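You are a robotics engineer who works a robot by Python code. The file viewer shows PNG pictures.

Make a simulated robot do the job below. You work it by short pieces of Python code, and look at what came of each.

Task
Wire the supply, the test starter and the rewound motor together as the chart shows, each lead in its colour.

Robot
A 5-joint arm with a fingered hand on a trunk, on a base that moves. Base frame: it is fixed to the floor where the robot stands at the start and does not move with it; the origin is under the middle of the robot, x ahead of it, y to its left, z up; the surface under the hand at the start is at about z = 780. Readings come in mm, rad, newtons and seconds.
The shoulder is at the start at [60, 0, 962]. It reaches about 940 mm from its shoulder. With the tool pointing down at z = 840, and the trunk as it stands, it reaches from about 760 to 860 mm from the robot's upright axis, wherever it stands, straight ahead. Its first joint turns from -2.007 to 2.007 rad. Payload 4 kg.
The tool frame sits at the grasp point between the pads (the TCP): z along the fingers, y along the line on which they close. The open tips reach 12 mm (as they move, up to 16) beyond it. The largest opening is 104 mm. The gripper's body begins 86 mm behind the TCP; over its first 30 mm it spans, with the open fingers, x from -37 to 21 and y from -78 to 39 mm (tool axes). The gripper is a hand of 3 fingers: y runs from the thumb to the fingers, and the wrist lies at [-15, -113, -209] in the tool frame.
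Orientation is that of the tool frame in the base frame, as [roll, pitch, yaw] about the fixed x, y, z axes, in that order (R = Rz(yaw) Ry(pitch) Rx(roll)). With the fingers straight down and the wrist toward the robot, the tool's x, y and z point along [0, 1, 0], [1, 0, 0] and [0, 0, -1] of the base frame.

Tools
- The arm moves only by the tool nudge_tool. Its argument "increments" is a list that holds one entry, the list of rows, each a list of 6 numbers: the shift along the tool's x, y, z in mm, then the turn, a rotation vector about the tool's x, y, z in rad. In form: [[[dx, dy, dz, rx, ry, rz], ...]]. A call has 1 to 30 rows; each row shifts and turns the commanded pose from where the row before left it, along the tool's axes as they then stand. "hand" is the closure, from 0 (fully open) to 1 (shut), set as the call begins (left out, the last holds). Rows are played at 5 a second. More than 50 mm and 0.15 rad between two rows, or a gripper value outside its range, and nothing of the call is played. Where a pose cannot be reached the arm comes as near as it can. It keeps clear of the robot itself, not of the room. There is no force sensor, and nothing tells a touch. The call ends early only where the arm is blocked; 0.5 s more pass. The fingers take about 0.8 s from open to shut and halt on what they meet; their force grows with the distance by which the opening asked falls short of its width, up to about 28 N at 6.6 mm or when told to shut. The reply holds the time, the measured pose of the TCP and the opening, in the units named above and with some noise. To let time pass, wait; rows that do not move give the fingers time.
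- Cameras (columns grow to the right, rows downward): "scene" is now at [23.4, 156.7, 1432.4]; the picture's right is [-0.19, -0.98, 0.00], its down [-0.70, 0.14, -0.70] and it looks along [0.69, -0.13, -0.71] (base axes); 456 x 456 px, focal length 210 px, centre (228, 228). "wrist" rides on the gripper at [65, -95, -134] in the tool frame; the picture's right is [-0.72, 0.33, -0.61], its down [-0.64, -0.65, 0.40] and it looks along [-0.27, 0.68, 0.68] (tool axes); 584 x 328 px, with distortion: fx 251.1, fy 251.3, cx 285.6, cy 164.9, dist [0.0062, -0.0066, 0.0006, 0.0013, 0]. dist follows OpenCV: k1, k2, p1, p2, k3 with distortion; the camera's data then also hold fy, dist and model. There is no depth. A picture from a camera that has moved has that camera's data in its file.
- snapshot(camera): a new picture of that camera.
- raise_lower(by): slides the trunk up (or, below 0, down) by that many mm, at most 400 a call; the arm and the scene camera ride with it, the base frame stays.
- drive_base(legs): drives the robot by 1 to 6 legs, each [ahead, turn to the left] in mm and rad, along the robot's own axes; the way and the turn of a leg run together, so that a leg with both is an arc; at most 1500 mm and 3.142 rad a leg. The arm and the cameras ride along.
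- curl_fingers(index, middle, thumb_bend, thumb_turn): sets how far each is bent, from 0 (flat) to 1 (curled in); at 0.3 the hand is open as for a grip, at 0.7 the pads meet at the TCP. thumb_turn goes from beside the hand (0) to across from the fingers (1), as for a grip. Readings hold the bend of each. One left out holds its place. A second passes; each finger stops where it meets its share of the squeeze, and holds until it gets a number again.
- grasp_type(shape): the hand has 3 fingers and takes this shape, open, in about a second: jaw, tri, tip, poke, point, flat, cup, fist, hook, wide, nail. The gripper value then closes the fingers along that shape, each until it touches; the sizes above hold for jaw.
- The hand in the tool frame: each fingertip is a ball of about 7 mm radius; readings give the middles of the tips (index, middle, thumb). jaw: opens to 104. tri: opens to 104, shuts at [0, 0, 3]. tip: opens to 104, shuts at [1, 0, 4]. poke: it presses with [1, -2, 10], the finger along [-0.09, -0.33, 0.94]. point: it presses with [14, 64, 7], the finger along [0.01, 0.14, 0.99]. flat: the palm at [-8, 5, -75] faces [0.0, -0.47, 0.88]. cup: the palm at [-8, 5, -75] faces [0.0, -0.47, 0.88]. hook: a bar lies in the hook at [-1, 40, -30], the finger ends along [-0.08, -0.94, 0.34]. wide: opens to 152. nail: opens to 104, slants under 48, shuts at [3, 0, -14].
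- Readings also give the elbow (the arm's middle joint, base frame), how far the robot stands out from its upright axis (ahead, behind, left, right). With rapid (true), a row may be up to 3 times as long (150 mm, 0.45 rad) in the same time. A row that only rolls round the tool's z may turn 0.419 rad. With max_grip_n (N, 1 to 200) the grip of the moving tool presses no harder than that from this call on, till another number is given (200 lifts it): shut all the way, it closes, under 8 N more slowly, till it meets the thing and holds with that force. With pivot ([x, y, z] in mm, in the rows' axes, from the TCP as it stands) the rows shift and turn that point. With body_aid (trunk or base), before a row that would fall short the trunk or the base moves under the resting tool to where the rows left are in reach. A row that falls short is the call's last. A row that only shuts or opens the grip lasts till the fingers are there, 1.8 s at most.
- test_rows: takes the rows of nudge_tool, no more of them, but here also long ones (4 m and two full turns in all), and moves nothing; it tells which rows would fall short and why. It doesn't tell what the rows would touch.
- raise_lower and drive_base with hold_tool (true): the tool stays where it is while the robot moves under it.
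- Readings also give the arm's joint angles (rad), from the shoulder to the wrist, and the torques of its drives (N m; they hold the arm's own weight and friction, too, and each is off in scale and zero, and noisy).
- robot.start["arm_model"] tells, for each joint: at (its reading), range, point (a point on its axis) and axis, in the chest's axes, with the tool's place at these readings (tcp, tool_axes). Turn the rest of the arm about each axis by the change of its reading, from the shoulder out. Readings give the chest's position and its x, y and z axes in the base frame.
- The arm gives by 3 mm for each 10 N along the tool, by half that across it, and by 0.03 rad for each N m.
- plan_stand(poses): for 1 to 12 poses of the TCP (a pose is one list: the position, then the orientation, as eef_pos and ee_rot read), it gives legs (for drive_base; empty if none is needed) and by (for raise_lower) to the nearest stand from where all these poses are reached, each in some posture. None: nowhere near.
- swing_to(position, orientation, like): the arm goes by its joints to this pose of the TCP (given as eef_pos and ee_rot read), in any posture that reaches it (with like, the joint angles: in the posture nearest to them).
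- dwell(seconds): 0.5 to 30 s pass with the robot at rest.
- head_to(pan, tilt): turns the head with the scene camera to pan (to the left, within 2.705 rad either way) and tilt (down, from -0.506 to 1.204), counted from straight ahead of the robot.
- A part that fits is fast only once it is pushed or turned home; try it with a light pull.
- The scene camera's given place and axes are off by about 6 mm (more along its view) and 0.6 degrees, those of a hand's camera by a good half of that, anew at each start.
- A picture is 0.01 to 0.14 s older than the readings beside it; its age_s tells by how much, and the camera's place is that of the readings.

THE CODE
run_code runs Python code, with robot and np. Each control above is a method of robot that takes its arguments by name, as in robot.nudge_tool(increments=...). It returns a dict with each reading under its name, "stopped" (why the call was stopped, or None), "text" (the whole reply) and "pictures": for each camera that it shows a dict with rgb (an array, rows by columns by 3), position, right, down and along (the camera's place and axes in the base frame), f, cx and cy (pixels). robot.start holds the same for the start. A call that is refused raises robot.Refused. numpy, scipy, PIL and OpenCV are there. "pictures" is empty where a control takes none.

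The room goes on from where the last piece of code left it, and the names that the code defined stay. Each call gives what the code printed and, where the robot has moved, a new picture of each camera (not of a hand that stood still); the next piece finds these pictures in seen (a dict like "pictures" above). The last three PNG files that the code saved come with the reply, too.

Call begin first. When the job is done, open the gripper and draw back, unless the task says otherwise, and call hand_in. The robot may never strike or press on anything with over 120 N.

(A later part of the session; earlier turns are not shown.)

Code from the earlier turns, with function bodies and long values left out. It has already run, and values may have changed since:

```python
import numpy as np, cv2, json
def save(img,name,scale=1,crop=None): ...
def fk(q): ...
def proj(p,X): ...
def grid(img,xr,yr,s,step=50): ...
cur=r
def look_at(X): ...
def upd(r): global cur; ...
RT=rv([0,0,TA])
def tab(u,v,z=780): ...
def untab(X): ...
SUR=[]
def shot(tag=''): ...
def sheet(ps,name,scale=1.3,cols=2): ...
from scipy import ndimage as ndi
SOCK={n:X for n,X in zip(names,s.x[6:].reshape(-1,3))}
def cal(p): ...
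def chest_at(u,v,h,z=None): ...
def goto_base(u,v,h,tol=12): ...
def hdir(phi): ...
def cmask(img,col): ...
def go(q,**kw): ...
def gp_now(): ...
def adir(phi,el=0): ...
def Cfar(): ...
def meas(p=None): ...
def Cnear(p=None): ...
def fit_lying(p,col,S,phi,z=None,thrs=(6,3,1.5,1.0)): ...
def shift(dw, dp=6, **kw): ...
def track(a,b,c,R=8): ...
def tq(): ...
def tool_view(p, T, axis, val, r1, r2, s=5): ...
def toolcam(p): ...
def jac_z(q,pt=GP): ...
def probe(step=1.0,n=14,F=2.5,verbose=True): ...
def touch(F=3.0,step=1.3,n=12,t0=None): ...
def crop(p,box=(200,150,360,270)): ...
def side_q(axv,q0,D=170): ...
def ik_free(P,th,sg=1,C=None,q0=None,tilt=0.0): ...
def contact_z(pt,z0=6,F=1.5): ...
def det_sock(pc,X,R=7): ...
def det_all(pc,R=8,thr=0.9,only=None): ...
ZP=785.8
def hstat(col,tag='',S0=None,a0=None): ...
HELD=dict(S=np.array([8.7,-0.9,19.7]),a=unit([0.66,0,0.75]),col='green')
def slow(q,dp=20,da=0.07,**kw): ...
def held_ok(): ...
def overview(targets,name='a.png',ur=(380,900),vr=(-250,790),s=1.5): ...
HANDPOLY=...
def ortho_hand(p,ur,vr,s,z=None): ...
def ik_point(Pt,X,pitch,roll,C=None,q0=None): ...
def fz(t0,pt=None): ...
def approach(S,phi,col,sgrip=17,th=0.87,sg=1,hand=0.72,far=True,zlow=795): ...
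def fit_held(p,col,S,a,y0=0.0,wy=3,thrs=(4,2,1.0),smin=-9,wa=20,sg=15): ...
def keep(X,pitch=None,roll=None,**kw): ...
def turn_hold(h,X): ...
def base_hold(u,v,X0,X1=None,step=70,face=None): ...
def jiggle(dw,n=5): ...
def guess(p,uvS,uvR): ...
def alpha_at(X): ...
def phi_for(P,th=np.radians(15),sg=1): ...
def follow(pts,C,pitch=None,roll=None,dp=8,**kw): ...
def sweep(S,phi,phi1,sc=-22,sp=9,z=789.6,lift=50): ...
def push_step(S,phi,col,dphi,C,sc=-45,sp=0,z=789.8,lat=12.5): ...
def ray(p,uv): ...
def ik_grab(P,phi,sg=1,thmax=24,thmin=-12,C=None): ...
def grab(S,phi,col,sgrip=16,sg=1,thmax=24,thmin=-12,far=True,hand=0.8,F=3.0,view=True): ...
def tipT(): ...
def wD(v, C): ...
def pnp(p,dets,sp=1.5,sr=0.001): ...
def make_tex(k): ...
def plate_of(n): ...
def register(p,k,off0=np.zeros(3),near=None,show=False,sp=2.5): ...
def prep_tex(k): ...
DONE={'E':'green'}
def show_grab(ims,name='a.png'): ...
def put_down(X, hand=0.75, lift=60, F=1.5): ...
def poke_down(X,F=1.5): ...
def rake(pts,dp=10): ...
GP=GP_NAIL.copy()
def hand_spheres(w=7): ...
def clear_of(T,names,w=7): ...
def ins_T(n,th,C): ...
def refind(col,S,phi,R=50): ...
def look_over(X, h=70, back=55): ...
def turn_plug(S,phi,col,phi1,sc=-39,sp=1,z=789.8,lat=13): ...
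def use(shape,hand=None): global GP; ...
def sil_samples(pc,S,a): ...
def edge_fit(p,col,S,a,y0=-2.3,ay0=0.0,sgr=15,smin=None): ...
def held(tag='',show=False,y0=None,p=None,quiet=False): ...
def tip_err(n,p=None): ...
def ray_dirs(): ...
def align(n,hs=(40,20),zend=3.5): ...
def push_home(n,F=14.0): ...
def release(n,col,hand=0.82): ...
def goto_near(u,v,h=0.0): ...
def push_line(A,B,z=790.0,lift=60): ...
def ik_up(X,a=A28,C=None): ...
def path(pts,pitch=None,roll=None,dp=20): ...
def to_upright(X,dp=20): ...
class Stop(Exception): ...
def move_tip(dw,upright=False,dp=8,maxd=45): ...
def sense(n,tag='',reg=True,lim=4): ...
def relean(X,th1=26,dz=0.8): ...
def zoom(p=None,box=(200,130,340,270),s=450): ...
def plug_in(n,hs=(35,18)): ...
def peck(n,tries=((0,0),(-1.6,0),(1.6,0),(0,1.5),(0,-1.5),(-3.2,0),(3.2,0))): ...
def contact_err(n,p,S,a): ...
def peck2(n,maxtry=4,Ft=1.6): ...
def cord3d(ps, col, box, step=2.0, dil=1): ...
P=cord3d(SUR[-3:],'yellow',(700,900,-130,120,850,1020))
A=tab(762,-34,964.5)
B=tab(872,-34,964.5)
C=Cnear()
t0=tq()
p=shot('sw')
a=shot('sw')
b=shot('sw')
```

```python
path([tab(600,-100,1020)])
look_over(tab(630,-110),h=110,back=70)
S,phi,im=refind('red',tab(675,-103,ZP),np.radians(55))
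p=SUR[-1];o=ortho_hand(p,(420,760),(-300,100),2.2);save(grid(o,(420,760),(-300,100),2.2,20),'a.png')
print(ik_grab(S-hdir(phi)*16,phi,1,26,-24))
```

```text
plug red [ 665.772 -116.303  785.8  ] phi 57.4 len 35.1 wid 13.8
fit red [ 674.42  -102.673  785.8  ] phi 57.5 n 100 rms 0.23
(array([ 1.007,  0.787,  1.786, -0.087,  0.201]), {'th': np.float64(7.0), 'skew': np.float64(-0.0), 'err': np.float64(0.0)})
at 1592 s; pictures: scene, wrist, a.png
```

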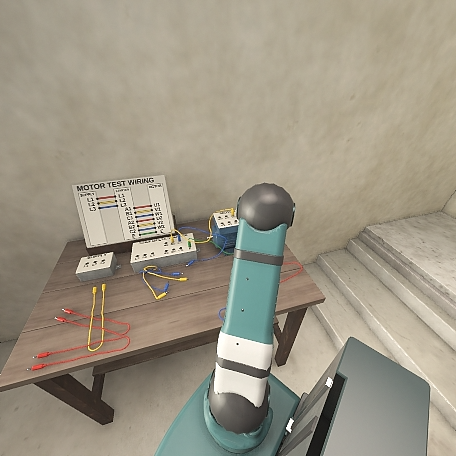

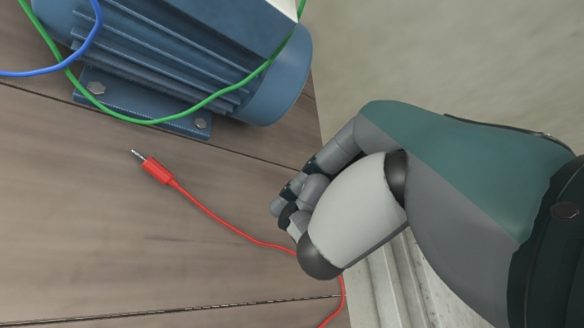

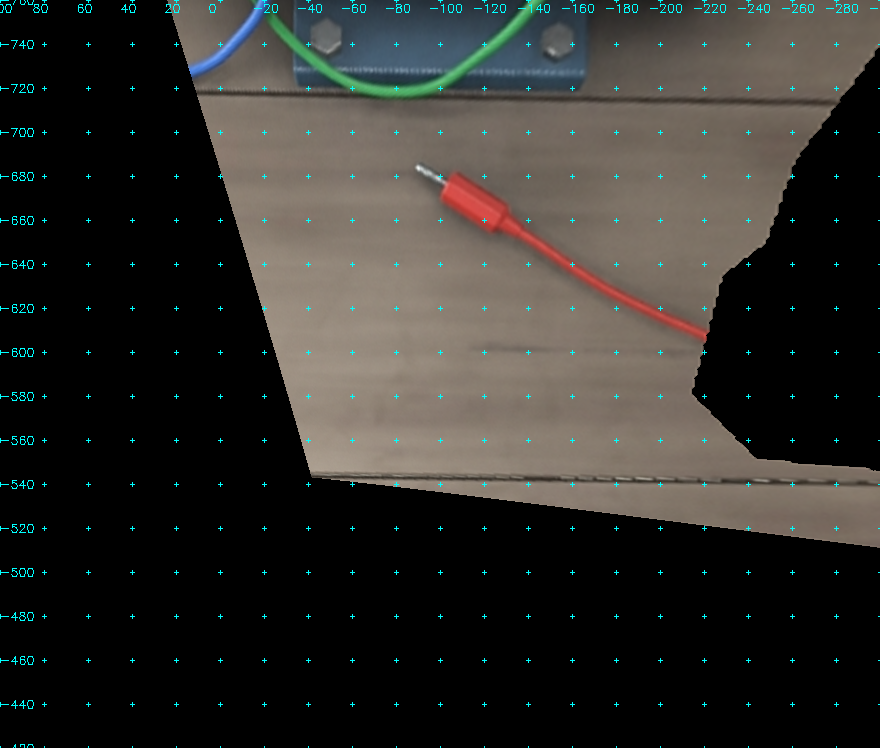

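```python
push_line(tab(688,-128),tab(640,-100),z=789.5)
look_over(tab(620,-100))
S,phi,im=refind('red',tab(635,-85,ZP),np.radians(65))
p=SUR[-1];o=ortho_hand(p,(420,760),(-300,100),2.2);save(grid(o,(420,760),(-300,100),2.2,20),'a.png')
for b in [(50,-150),(50,-100),(50,-50),(50,0),(50,60)]:
    C=chest_at(b[0],b[1],0.0);T,e,q=ins_T('mU2',np.radians(22),C);print(b,round(e,1),clear_of(T,['mE','mV2']),clear_of(T,['mV2'],w=19),ik_grab(S-hdir(phi)*16,phi,1,26,-24,C=C)[1])
```

```text
F -0.1 1.1
plug red [ 626.461 -103.419  785.8  ] phi 83.5 len 33.8 wid 13.3
fit red [628.331 -87.494 785.8  ] phi 83.1 n 130 rms 0.21
(50, -150) 0.0 {'mE': 34.9, 'mV2': 6.2} {'mV2': 5.6} {'th': np.float64(7.2), 'skew': np.float64(-0.0), 'err': np.float64(0.0)}
(50, -100) 0.0 {'mE': 37.5, 'mV2': 7.9} {'mV2': 7.4} {'th': np.float64(3.3), 'skew': np.float64(-0.1), 'err': np.float64(0.0)}
(50, -50) 0.0 {'mE': 39.5, 'mV2': 9.7} {'mV2': 9.2} {'th': np.float64(-0.6), 'skew': np.float64(0.1), 'err': np.float64(0.0)}
(50, 0) 0.0 {'mE': 41.1, 'mV2': 11.4} {'mV2': 10.9} {'th': np.float64(-4.3), 'skew': np.float64(-0.0), 'err': np.float64(0.0)}
(50, 60) 0.0 {'mE': 42.6, 'mV2': 13.2} {'mV2': 12.6} {'th': np.float64(-8.7), 'skew': np.float64(-0.0), 'err': np.float64(0.0)}
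at 1600 s; pictures: scene, wrist, a.png
```

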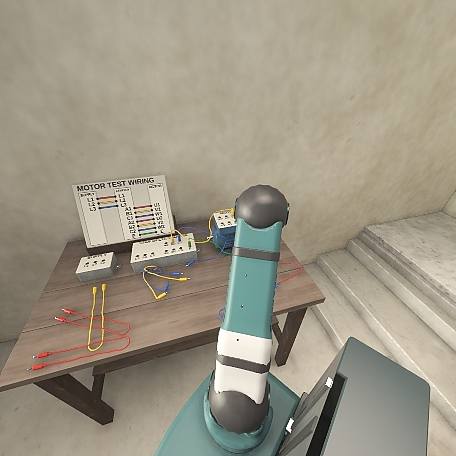

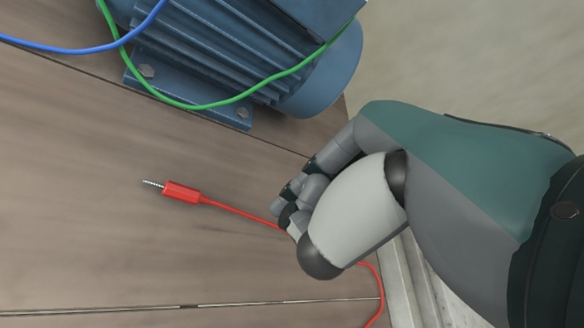

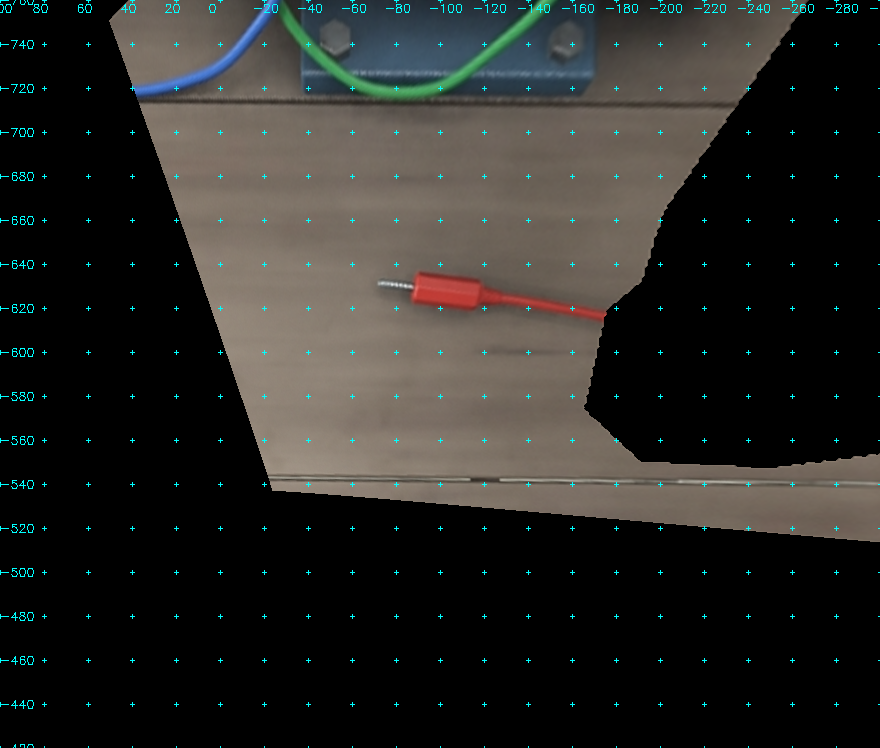

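```python
Sr,phr=S,phi
go(ik_free(tab(520,-20,1000),0));use('nail',0.8)
for h in (-0.6,-0.9,-1.2):
    print(h,ik_grab(Sr-hdir(phr)*16,phr,1,26,-24,C=chest_at(45,-170,h)))
goto_base(45,-170,-0.9)
go(ik_free(tab(560,-120,980),0.2))
print(ik_grab(Sr-hdir(phr)*16,phr,1,26,-24))
S,phi,ims=grab(Sr,phr,'red',thmin=23,thmax=25)
show_grab(ims)
```

```text
-0.6 (array([-0.74 ,  0.715,  2.046, -0.292,  0.329]), {'th': np.float64(11.6), 'skew': np.float64(-0.0), 'err': np.float64(0.0)})
-0.9 (array([-1.059,  0.737,  1.998, -0.27 ,  0.353]), {'th': np.float64(12.5), 'skew': np.float64(0.0), 'err': np.float64(0.0)})
-1.2 (array([-1.37 ,  0.763,  1.937, -0.238,  0.366]), {'th': np.float64(13.0), 'skew': np.float64(0.0), 'err': np.float64(0.0)})
base [  56.91  -169.108] -51.1651311051825
(array([-1.056,  0.726,  2.035, -0.296,  0.356]), {'th': np.float64(12.6), 'skew': np.float64(0.0), 'err': np.float64(0.0)})
fit red [630.894 -86.527 785.8  ] phi 83.0 n 146 rms 0.18
{'th': np.float64(23.0), 'skew': np.float64(-11.6), 'err': np.float64(0.0)}
touch z 787.9 F 3.6
w 9.5 6.3 [[3.8, 8.6, -13.4], [-7.3, -2.2, -58.7], [3.5, -12.9, -15.0]]
got w 6.3 S [16.1 -2.3 -4.3] th 32.1 res 0.22 n 43 tip [635.6 -69.7 798. ] off-vert 80.9
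at 1633 s; pictures: scene, wrist, a.png
```

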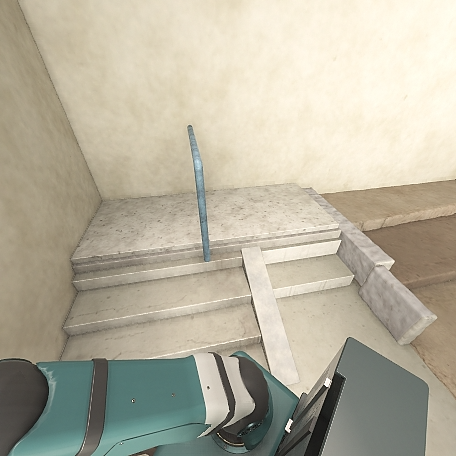

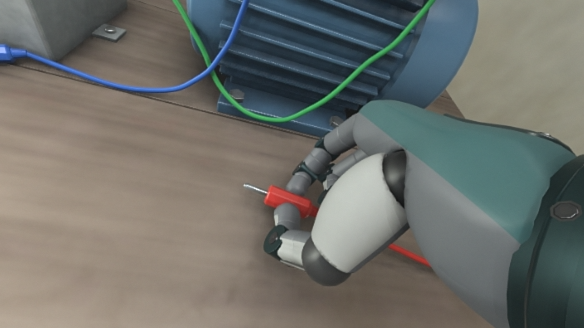

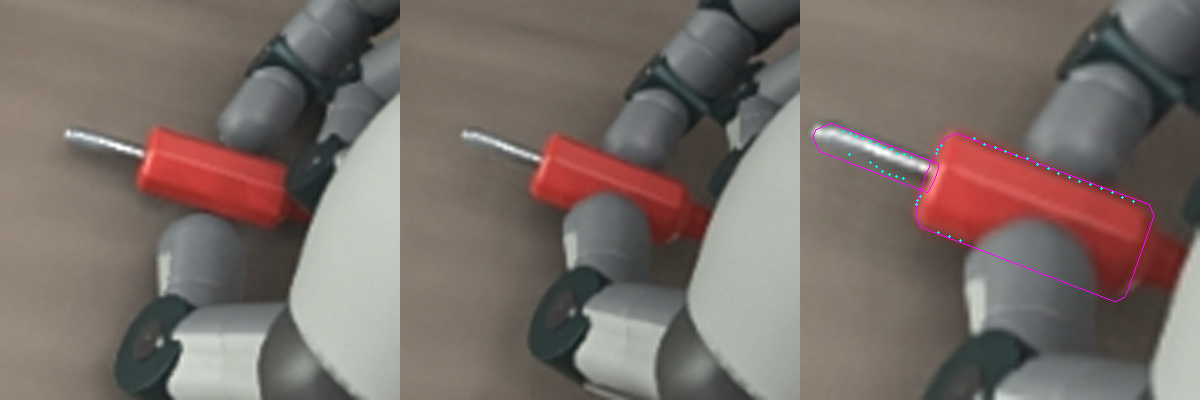

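```python
X0=tab(620,-110,1020)
path([tab(625,-105,860),X0],dp=16);held('up')
turn_hold(0.9,X0)
im=held('moved');save(im,'a.png')
T,e,q=ins_T('mU2',np.radians(22),Cfar());print(e,q,clear_of(T,['mE','mV2']))
look_at(tab(620,-150,850))
```

```text
up w 6.3 S [16.9 -2.3 -4.7] th 29.6 res 0.17 n 50 tip [ 630.4  -75.2 1016.6] off-vert 83.5
moved w 6.2 S [17.9 -2.3 -6.3] th 24.8 res 0.15 n 50 tip [ 632.9  -77.3 1018.4] off-vert 84.5
4.959908145426277e-13 [ 0.8    0.711  1.667 -0.504 -1.332] {'mE': 36.5, 'mV2': 7.2}
at 1667 s; pictures: scene, wrist, a.png
```

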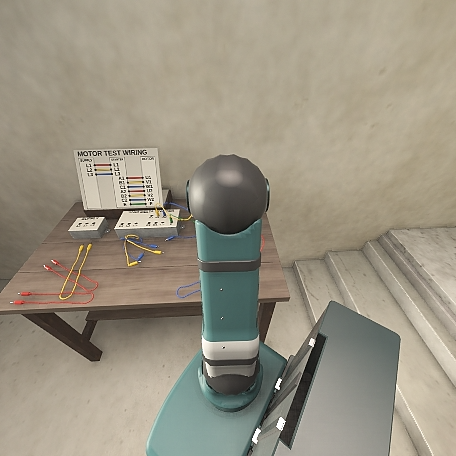

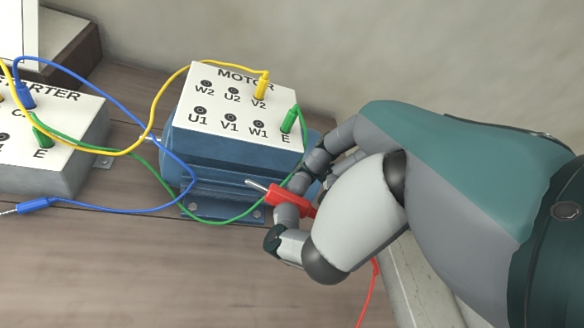

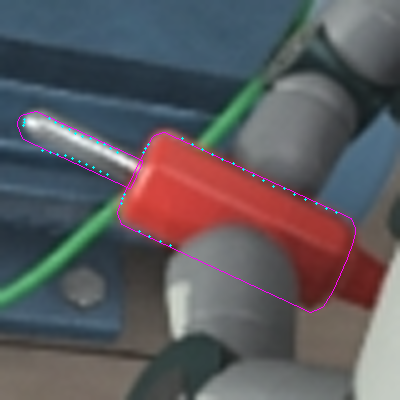

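```python
n='mU2'
to_upright(SOCK[n]+RT@[-130,20,100]);held('u1');a=SUR[-1]
to_upright(SOCK[n]+RT@[0,0,75],dp=14);held('u2')
to_upright(SOCK[n]+[0,0,50],dp=12);HELD['off']=np.zeros(3)
e=sense(n);sheet([a,SUR[-1]],'a.png')
```

```text
u1 w 6.2 S [18.4 -2.3 -7.4] th 20.8 res 0.15 n 49 tip [ 688.1  -52.8 1055.1] off-vert 3.7
u2 w 6.2 S [18.3 -2.3 -7.3] th 22.2 res 0.21 n 51 tip [ 819.9  -74.  1030.9] off-vert 1.3
 w 6.2 S [18.3 -2.3 -7.2] th 22.1 res 0.22 n 51 tip [ 819.5  -72.9 1006.1] off-vert 0.2
   err [-1.049  1.373 50.282] cc 0.98 n 33422 off [-1.111  0.878 -0.061]
at 1678 s; pictures: scene, wrist, a.png
```

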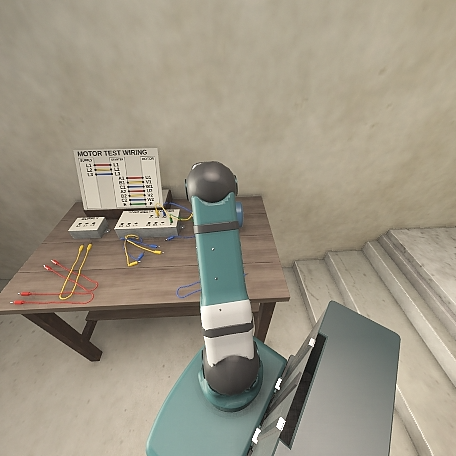

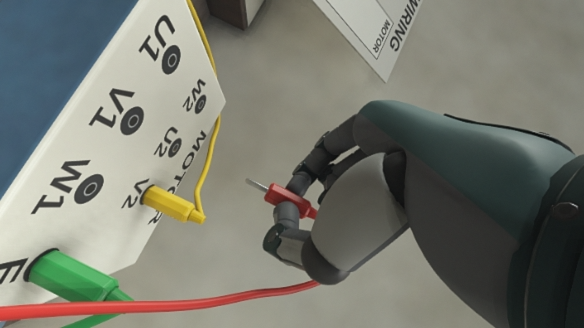

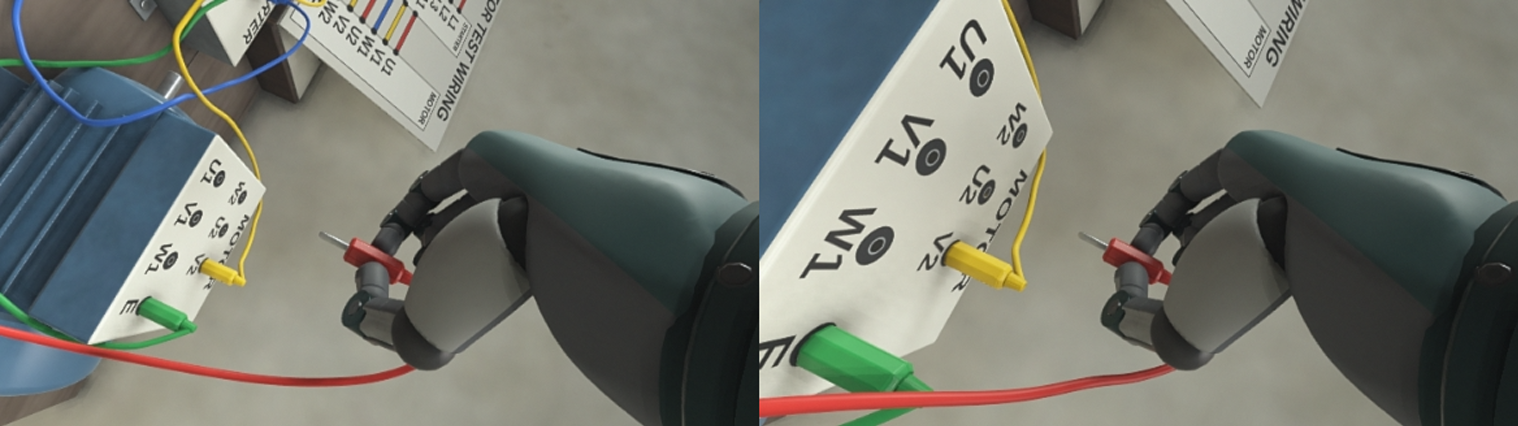

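```python
def thf(): return np.degrees(np.arctan2(HELD['a'][2],HELD['a'][0]))
def align(n,hs=(35,18),zend=3.5,th0=22):
    b=lambda:ray_dirs()[0]*np.clip(0.4+0.45*(thf()-th0),-1,4)
    for h in hs:
        e=sense(n,str(h));move_tip(np.array([0,0,h])+b()-e,True)
    e=sense(n,'low');move_tip(np.array([0,0,zend])+b()-e)
align(n)
st,ims=peck2(n);save(np.hstack(ims),'a.png');print(untab(tip_err(n)))
```

```text
35 w 6.2 S [18.3 -2.3 -7.3] th 22.3 res 0.18 n 50 tip [ 819.5  -72.9 1006.1] off-vert 0.1
   err [-1.051  1.368 50.276] cc 0.98 n 32957 off [-1.101  0.926 -0.043]
18 w 6.2 S [18.3 -2.3 -7.4] th 21.7 res 0.13 n 46 tip [820.  -72.7 990. ] off-vert 0.7
   err [-0.207  0.167 34.694] cc 0.97 n 27529 off [-0.345 -0.776  0.404]
low w 6.2 S [18.1 -2.3 -7.1] th 22.5 res 0.29 n 50 tip [821.6 -73.8 973.6] off-vert 1.2
   err [ 1.843 -0.489 17.756] cc 0.97 n 17961 off [-0.043 -0.924  0.472]
in 2.8/-0.4 2.0/-0.2 1.0/-0.0 -1.3/-0.4 -1.2/-0.3 -2.2/-0.2 -3.9/0.5 -3.1/1.2 -3.8/2.1 -5.6/2.1 | cerr [-53.7  -2.1   0. ] cc 0.92 dS [-0.3 -0.  -0.6] 6.0
[ 1.219 -1.171 -5.959]
at 1692 s; pictures: scene, wrist, a.png
```

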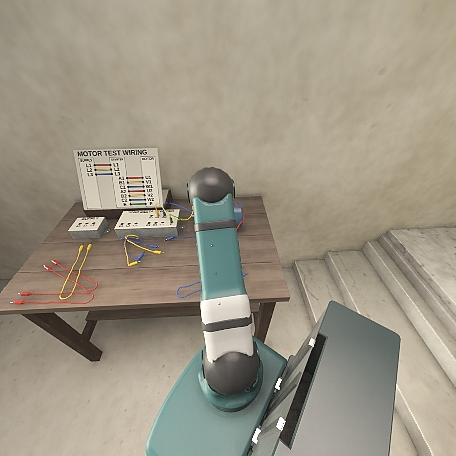

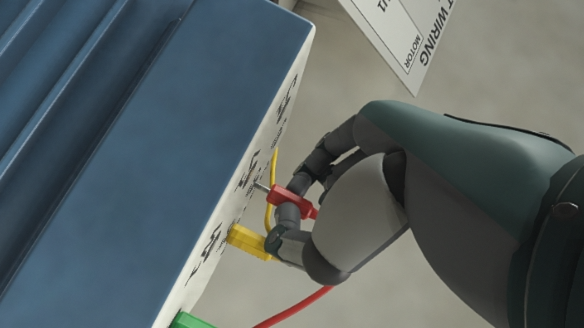

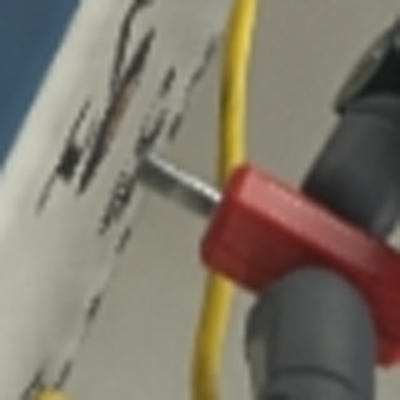

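```python
def push_home(n,F=14.0):
    t0=HELD['t0'];log=[];zs=[]
    for k in range(24):
        move_tip(np.array([0,0,-1.6]));f_=fz(t0,tipT());z=tip_err(n)[2];log.append('%.1f/%.1f'%(z,f_))
        if (f_>F and z<-16.5) or f_>21 or z<-23 or not cur['width']>1.5: break
    print('push',' '.join(log));log=[];zp=z
    for k in range(14):
        move_tip(np.array([0,0,2.0 if f_>3 else 1.0]));f_=fz(t0,tipT());z=tip_err(n)[2];log.append('%.1f/%.1f'%(z,f_))
        if f_<-1.8: break
    print('pull',' '.join(log));move_tip(np.array([0,0,-1.2]))
    return z<-15.3 and zp<-16.5 and cur['width']>1.5
def finish(n,col):
    if not push_home(n): print('NOT SURE');save(zoom(),'a.png');return False
    im,w=release(n,col);a=SUR[-1];DONE[n]=col
    shift(-w*45+[0,0,70],dp=20);b=shot('chk2')
    save(np.hstack([cv2.resize(im,(426,426)),cv2.resize(b['rgb'],(759,426))]),'c.png');return True
move_tip(-np.r_[tip_err(n)[:2],0]*0.5)
if finish(n,'red'):
    path([tab(620,-80,1100)])
    acc=overview([(tab(600,-130,800),380,1.2,0.3)],ur=(400,900),vr=(-380,300),s=1.8)
```

```text
push -6.1/1.1 -6.9/4.4 -10.1/2.0 -11.1/3.4 -11.1/3.8 -12.4/6.3 -13.0/7.6 -13.4/8.6 -13.9/10.7 -18.9/7.5 -17.9/11.0 -18.2/12.5 -19.2/15.1
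pull -19.4/12.8 -19.4/9.1 -19.2/7.7 -18.0/3.7 -18.1/0.8 -17.8/-1.9
at 1714 s; pictures: scene, wrist, c.png, a.png
```

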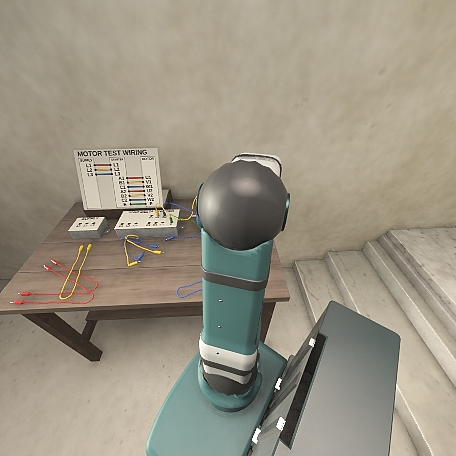

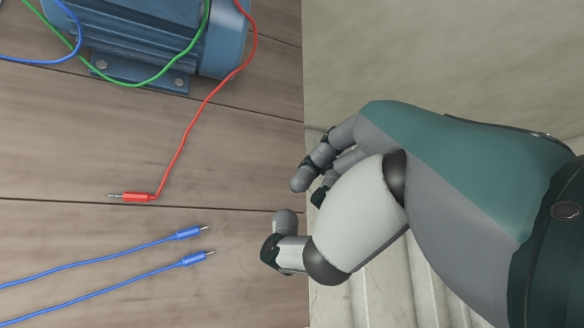

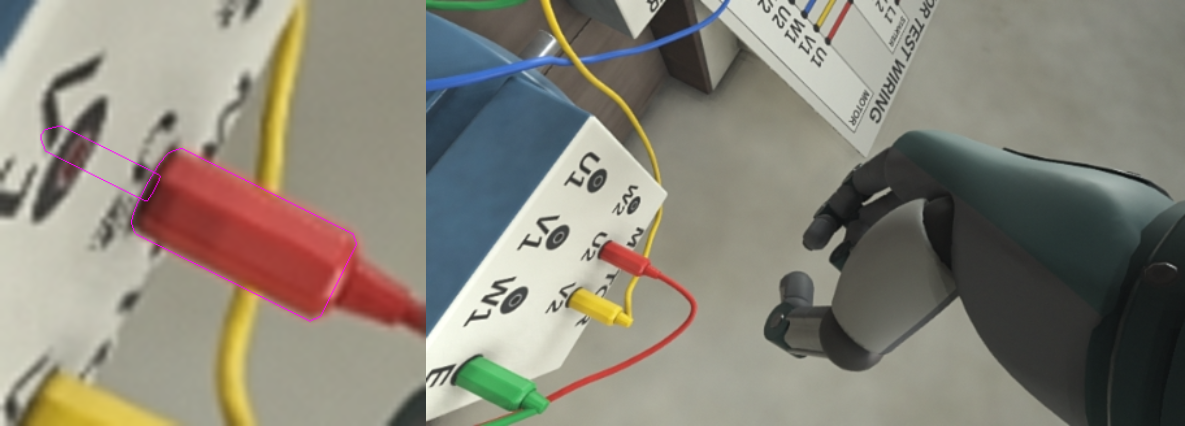

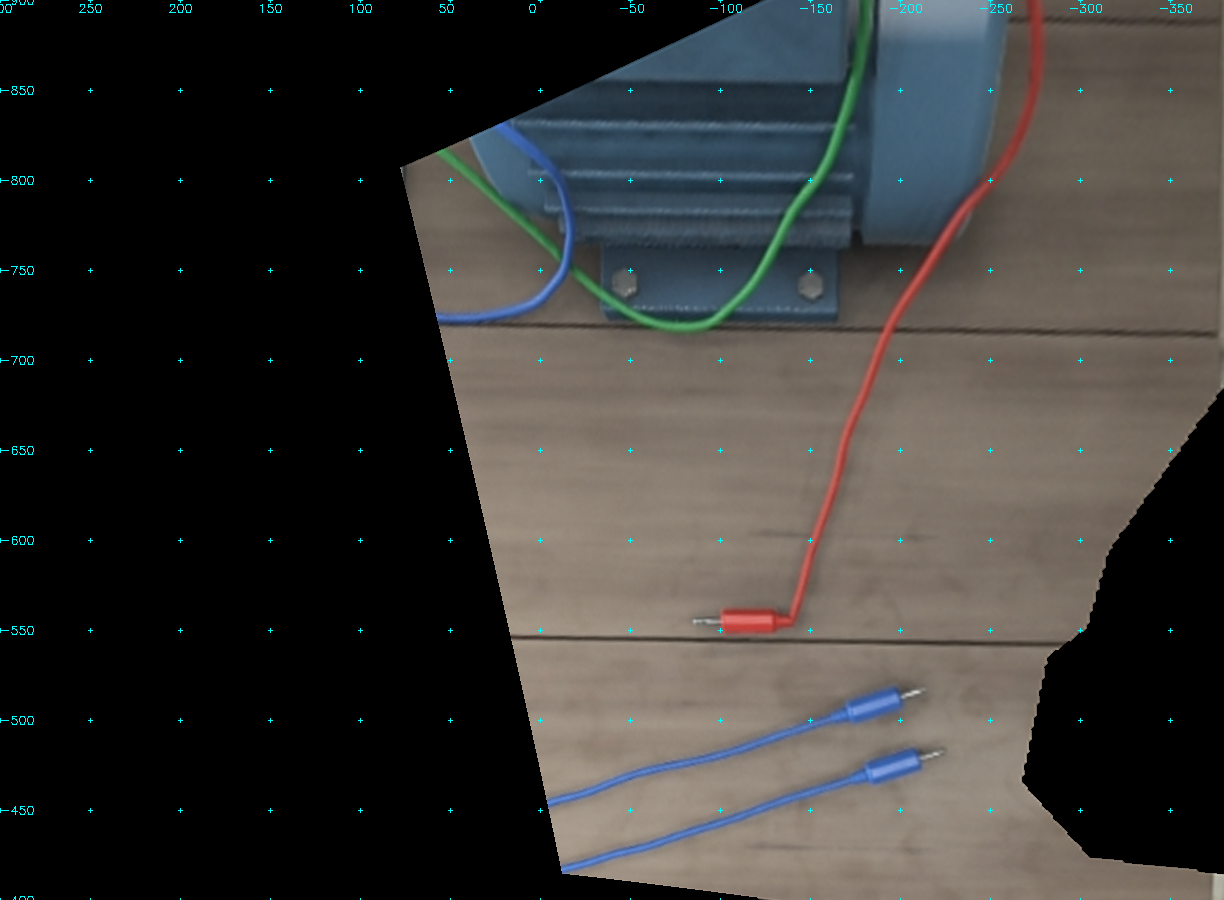

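```python
p=SUR[-1];Sr,phr,im=fit_lying(p,'red',tab(555,-102,ZP),np.radians(90),z=ZP)
X0=tab(540,-150,1000);go(ik_free(X0,0.2))
base_hold(52,-250,X0);turn_hold(-0.7,X0)
print(ik_grab(Sr-hdir(phr)*16,phr,1,26,-24))
S,phi,ims=grab(Sr,phr,'red',thmin=22,thmax=25)
show_grab(ims)
```

```text
fit red [ 554.829 -101.784  785.8  ] phi 89.9 n 93 rms 0.26
heading 86.76325371569743 J1 max 84.38309030548226
base [  52.722 -251.27 ] 86.80310596231975
(array([-0.997,  0.66 ,  2.232, -0.432,  0.38 ]), {'th': np.float64(13.5), 'skew': np.float64(0.0), 'err': np.float64(0.0)})
fit red [ 554.605 -100.292  785.8  ] phi 90.1 n 149 rms 0.18
{'th': np.float64(22.0), 'skew': np.float64(-9.7), 'err': np.float64(0.0)}
touch z 787.1 F 3.8
w 8.2 5.6 [[5.3, 9.4, -13.3], [-9.4, -2.6, -58.4], [3.7, -12.5, -14.6]]
got w 5.6 S [15.7 -2.3 -3.4] th 35.2 res 0.18 n 50 tip [557.2 -83.5 795.2] off-vert 76.7
at 1781 s; pictures: scene, wrist, a.png
```

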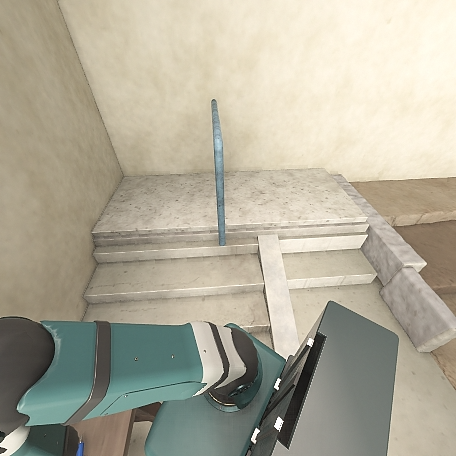

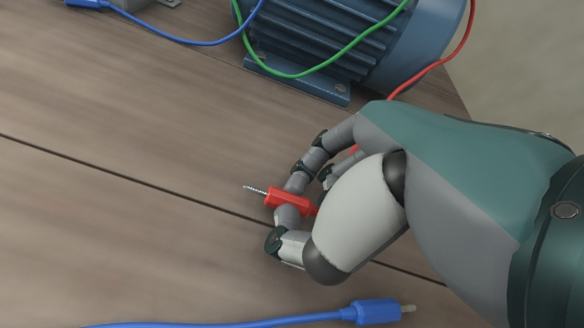

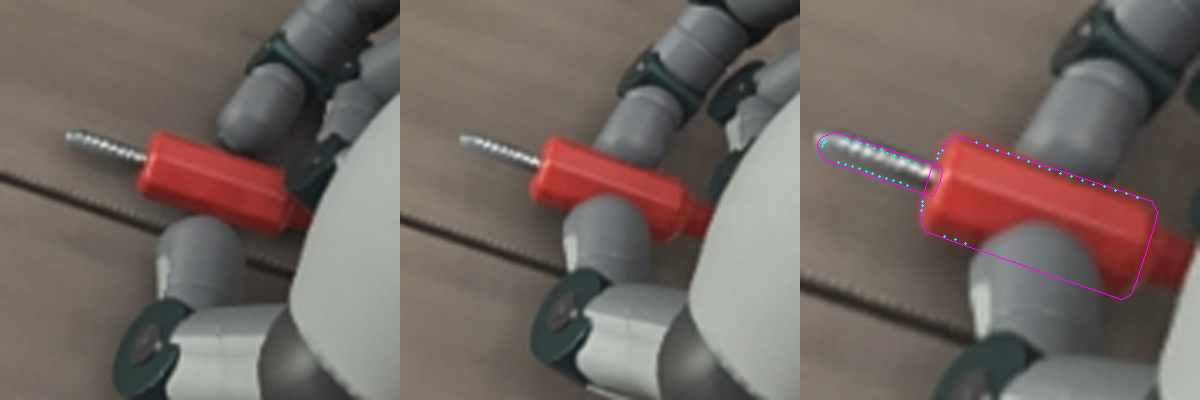

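```python
X0=tab(740,-100,1330);X1=tab(770,-40,1330)
path([tab(565,-120,850),tab(620,-130,980),tab(690,-130,1150)],dp=16)
path([X0],pitch=0.6,dp=16);held('up');a=SUR[-1]
base_hold(50,250,X0,X1)
turn_hold(0.0,X1)
im=held('moved');sheet([a,SUR[-1]],'a.png');look_at(tab(750,0,950))
```

```text
up w 5.7 S [16.2 -2.3 -4.3] th 31.3 res 0.17 n 50 tip [ 746.7  -66.3 1327.3] off-vert 87.1
heading -89.88372558581324 J1 max 102.00327629959257
keep: short 9.595385121403766
base [ 44.757 246.697] -89.38141604040841
moved w 5.0 S [18.4 -2.3 -2.5] th 35.4 res 0.18 n 52 tip [ 798.5  -17.7 1325.7] off-vert 81.4
at 1860 s; pictures: scene, wrist, a.png
```

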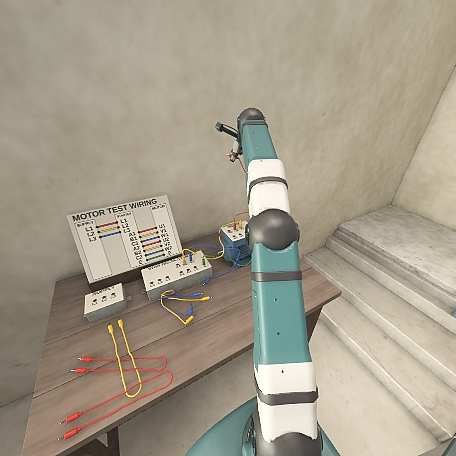

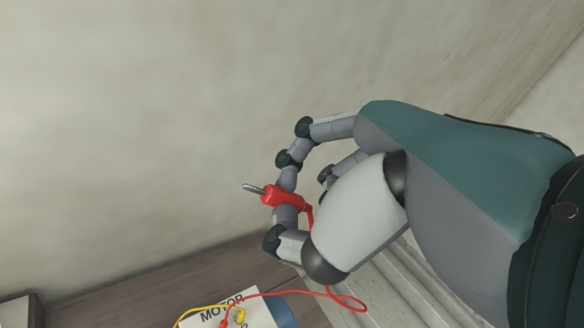

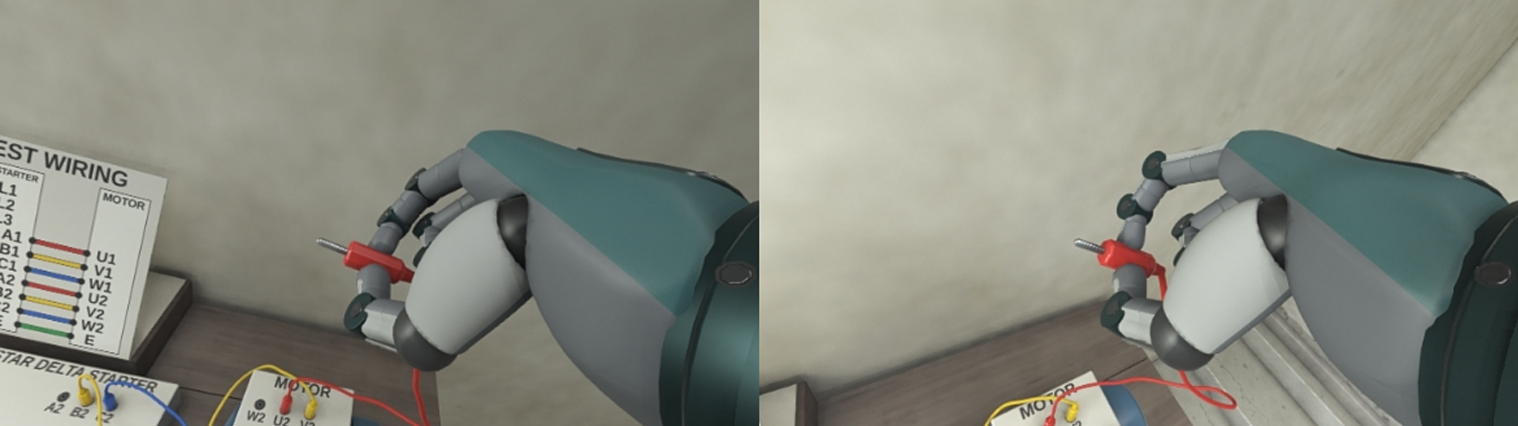

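```python
print(cur['fingertips'],cur['width'])
path([tab(700,-10,1200),tab(630,20,1020)],pitch=0.75,dp=18);print(cur['fingertips'],cur['width'])
if held_ok():
    path([tab(600,30,880)],pitch=0.85,dp=16);print(cur['fingertips'],cur['width']);a=shot('x')
    save(a['rgb'],'a.png',2)
```

```text
[[11.7, 7.2, -13.2], [-8.5, -2.1, -59.1], [3.5, -13.6, -14.3]] 5.0
[[11.7, 7.2, -13.2], [-8.5, -2.1, -59.1], [3.7, -12.8, -14.8]] 5.0
[[11.7, 7.2, -13.2], [-8.5, -2.1, -59.1], [3.7, -12.8, -14.8]] 5.0
at 1868 s; pictures: scene, wrist, a.png
```

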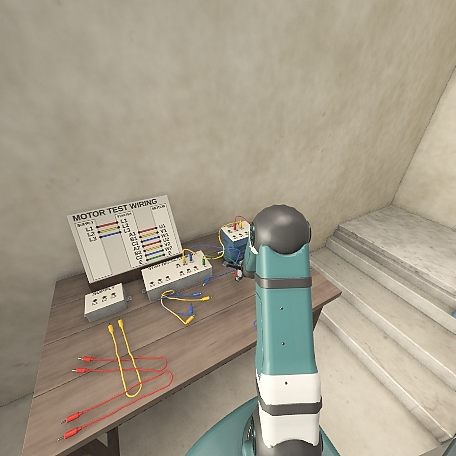

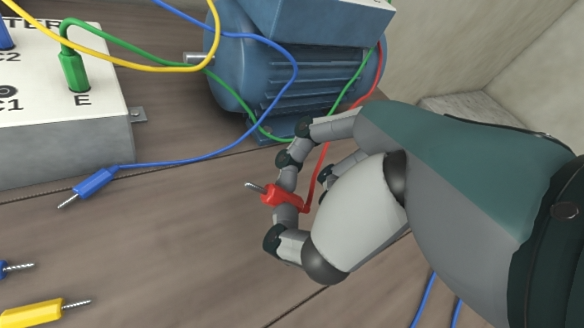

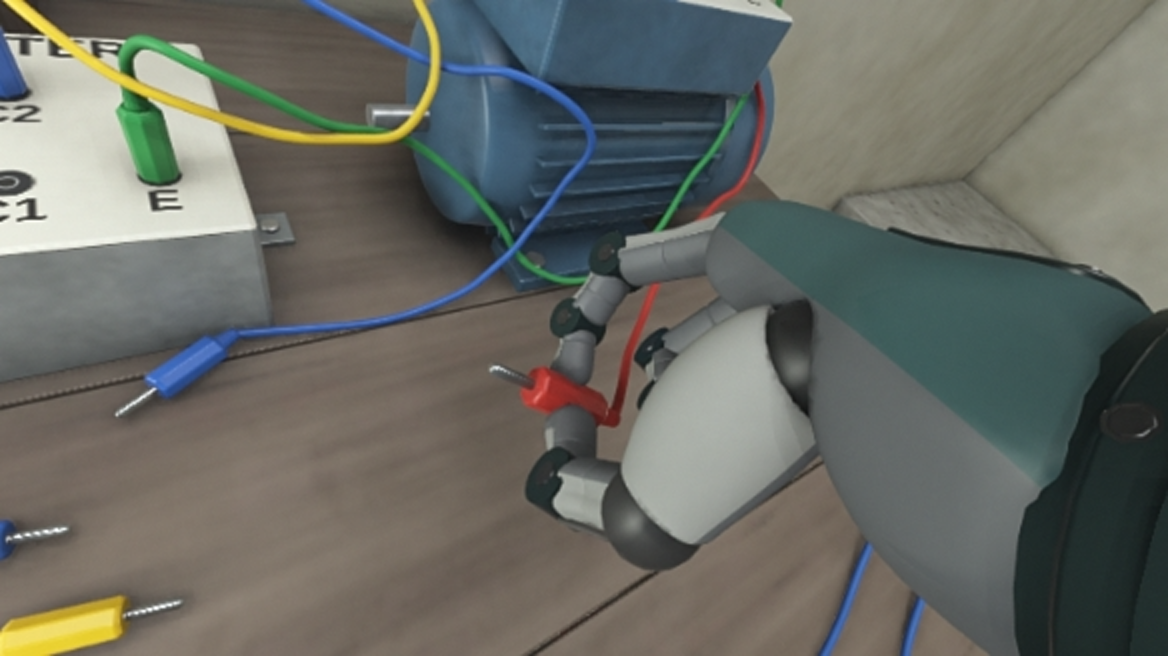

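```python
HELD['a']=np.array([np.cos(0.5),0,np.sin(0.5)])
X=tab(615,-10);put_down(X,hand=0.78,lift=45)
ph0=phi_for(X,0.5)+0.35;shift(-hdir(ph0)*35,dp=12)
S,phi,im=refind('red',np.r_[X[:2],ZP]+hdir(ph0)*16,ph0)
print(ik_grab(S-hdir(phi)*16,phi,1,26,-24),cur['fingertips'])
p=SUR[-1];o=ortho_hand(p,(520,760),(-160,120),2.5);save(grid(o,(520,760),(-160,120),2.5,20),'a.png')
```

```text
plug red [616.079  -4.02  785.8  ] phi 41.2 len 34.5 wid 13.8
fit red [627.945   6.471 785.8  ] phi 41.3 n 146 rms 0.19
(array([ 0.504,  0.769,  1.958, -0.28 ,  0.44 ]), {'th': np.float64(15.8), 'skew': np.float64(-0.0), 'err': np.float64(0.0)}) [[2.3, 19.0, -13.8], [-9.4, -3.7, -48.5], [2.0, -19.6, -15.1]]
at 1874 s; pictures: scene, wrist, a.png
```

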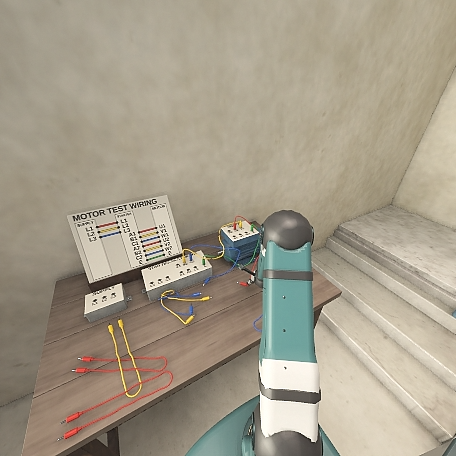

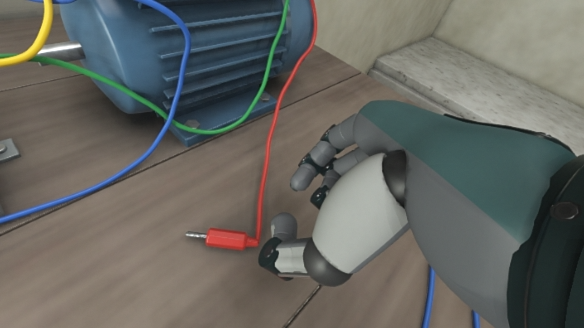

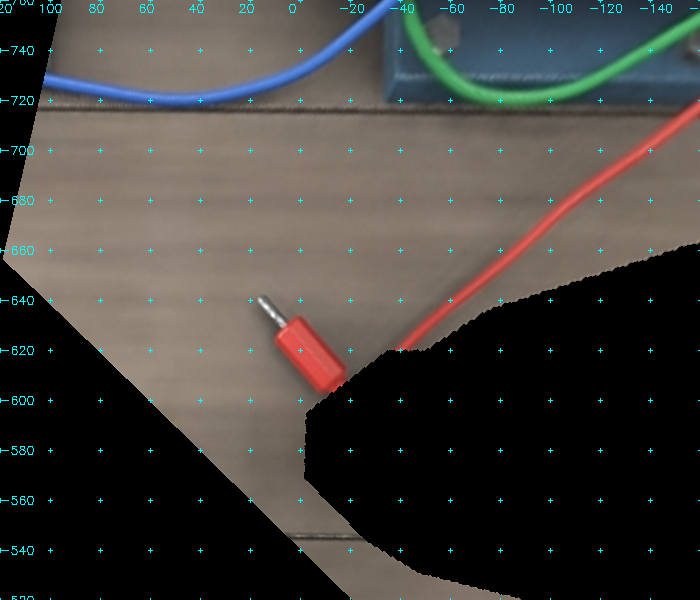

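```python
Sr,phr=S,phi
X0=tab(580,-20,930);keep(X0);turn_hold(-0.6,X0)
print(ik_grab(Sr-hdir(phr)*16,phr,1,30,-24))
S,phi,ims=grab(Sr,phr,'red',thmin=21,thmax=24)
show_grab(ims)
```

```text
(array([-0.152,  0.765,  1.99 , -0.328,  0.517]), {'th': np.float64(18.9), 'skew': np.float64(-0.1), 'err': np.float64(0.0)})
fit red [628.005   6.991 785.8  ] phi 41.3 n 140 rms 0.21
{'th': np.float64(21.0), 'skew': np.float64(-2.3), 'err': np.float64(0.0)}
touch z 788.2 F 3.8
w 8.9 6.3 [[4.0, 9.3, -12.0], [-9.3, -3.0, -58.2], [2.3, -11.4, -15.0]]
got w 6.3 S [16.3 -2.3 -4.5] th 31.7 res 0.20 n 40 tip [639.9  20.6 794.9] off-vert 79.4
at 1898 s; pictures: scene, wrist, a.png
```

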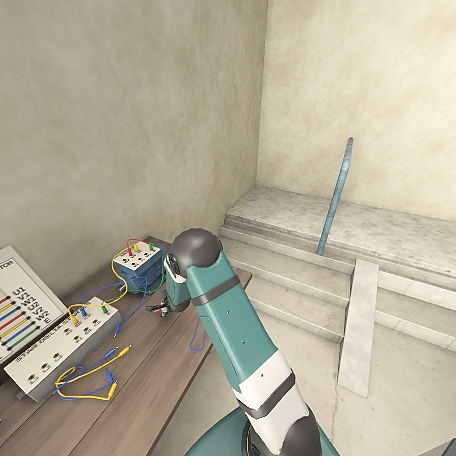

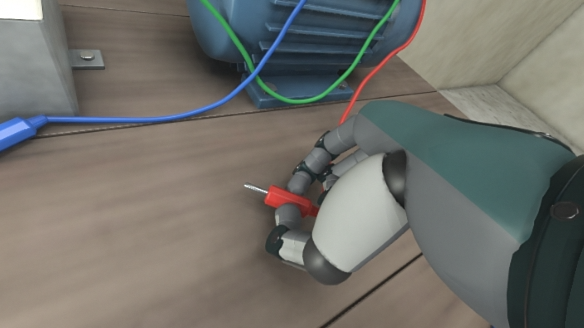

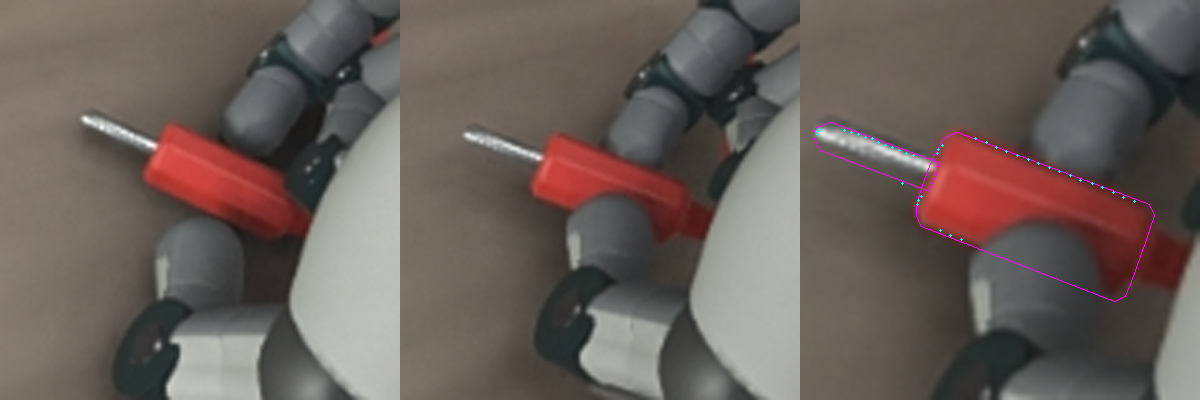

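```python
def ay():
    f=np.array(cur['fingertips']);d=f[0]-f[2];a=HELD['a'];return -(d[0]*a[0]+d[2]*a[2])/d[1]
path([tab(625,-20,850),tab(660,-70,1000),tab(720,-90,1180)],dp=22);print(ay())
path([tab(780,-70,1370)],pitch=0.45,dp=22);a=shot('x');print(ay())
path([tab(870,-30,1340),tab(885,30,1240)],pitch=0.4,dp=20);b=shot('x');print(ay())
look_at(tab(800,0,1000));sheet([a,b],'a.png')
```

```text
-0.14343644970356753
-0.14343644970356753
short 22.315650729809015
-0.14343644970356753
at 1912 s; pictures: scene, wrist, a.png
```

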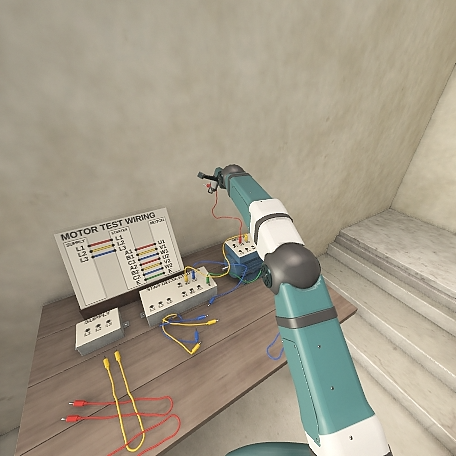

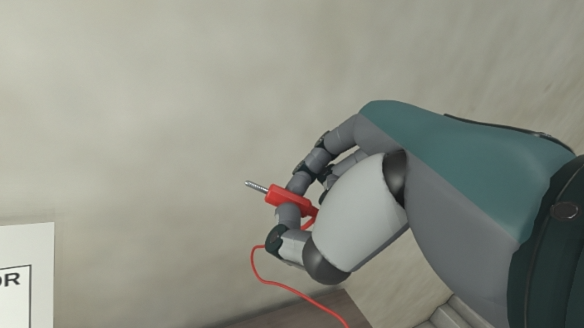

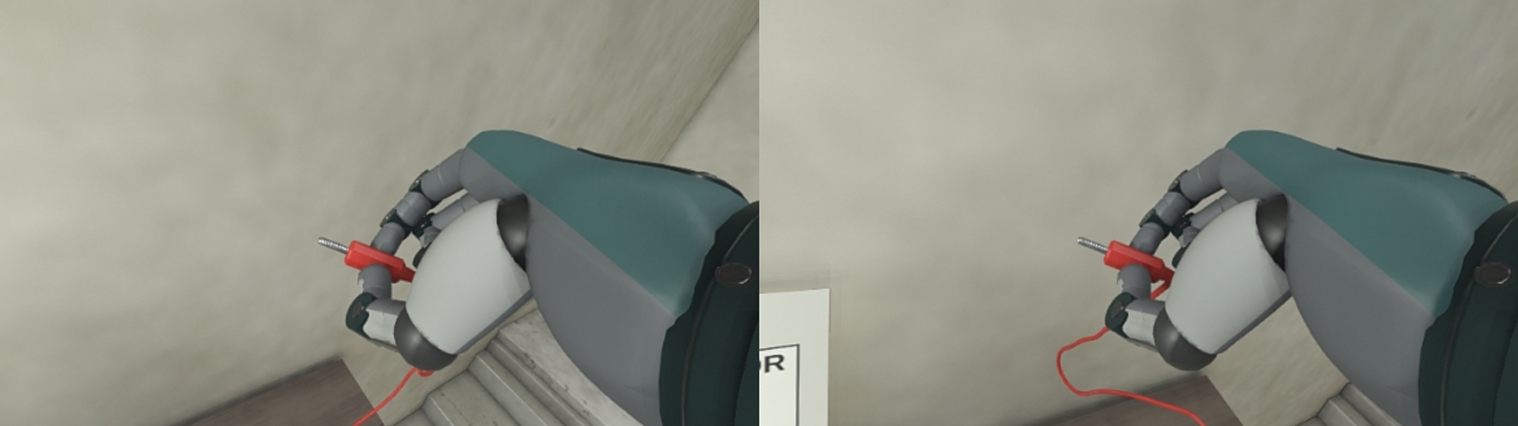

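```python
path([tab(875,70,1130)],pitch=0.5,dp=20)
X0=tab(780,160,1040);path([X0],pitch=0.7,dp=20);a=shot('x')
turn_hold(0.3,X0);held('t');print(ay())
n='A2'
T,e,q=ins_T(n,np.radians(22),Cfar());print(e,q,clear_of(T,['B2']))
to_upright(SOCK[n]+RT@[-40,0,110]);held('u1')
to_upright(SOCK[n]+[0,0,55],dp=12);HELD['off']=np.zeros(3);held('u2');print(ay())
e=sense(n);sheet([a,SUR[-1]],'a.png');look_at(tab(800,100,900))
```

```text
t w 6.3 S [15.6 -2.3 -4.3] th 31.5 res 0.22 n 47 tip [ 798.6  187.1 1032.3] off-vert 81.5
-0.10133583503907967
5.796469227865847e-13 [ 0.301  0.928  1.641 -0.694 -1.332] {'B2': 9.7}
u1 w 6.3 S [16.3 -2.3 -5.3] th 29.1 res 0.14 n 44 tip [784.9 239.9 960.6] off-vert 2.5
u2 w 6.3 S [16.4 -2.3 -5.3] th 28.3 res 0.11 n 48 tip [826.  239.1 904.5] off-vert 0.9
-0.07314361477257353
 w 6.3 S [16.2 -2.3 -5.4] th 28.5 res 0.05 n 47 tip [826.1 239.2 904.5] off-vert 0.7
   err [ 0.373 -0.3   53.893] cc 0.98 n 52586 off [-0.841 -0.538 -0.333]
at 1942 s; pictures: scene, wrist, a.png
```

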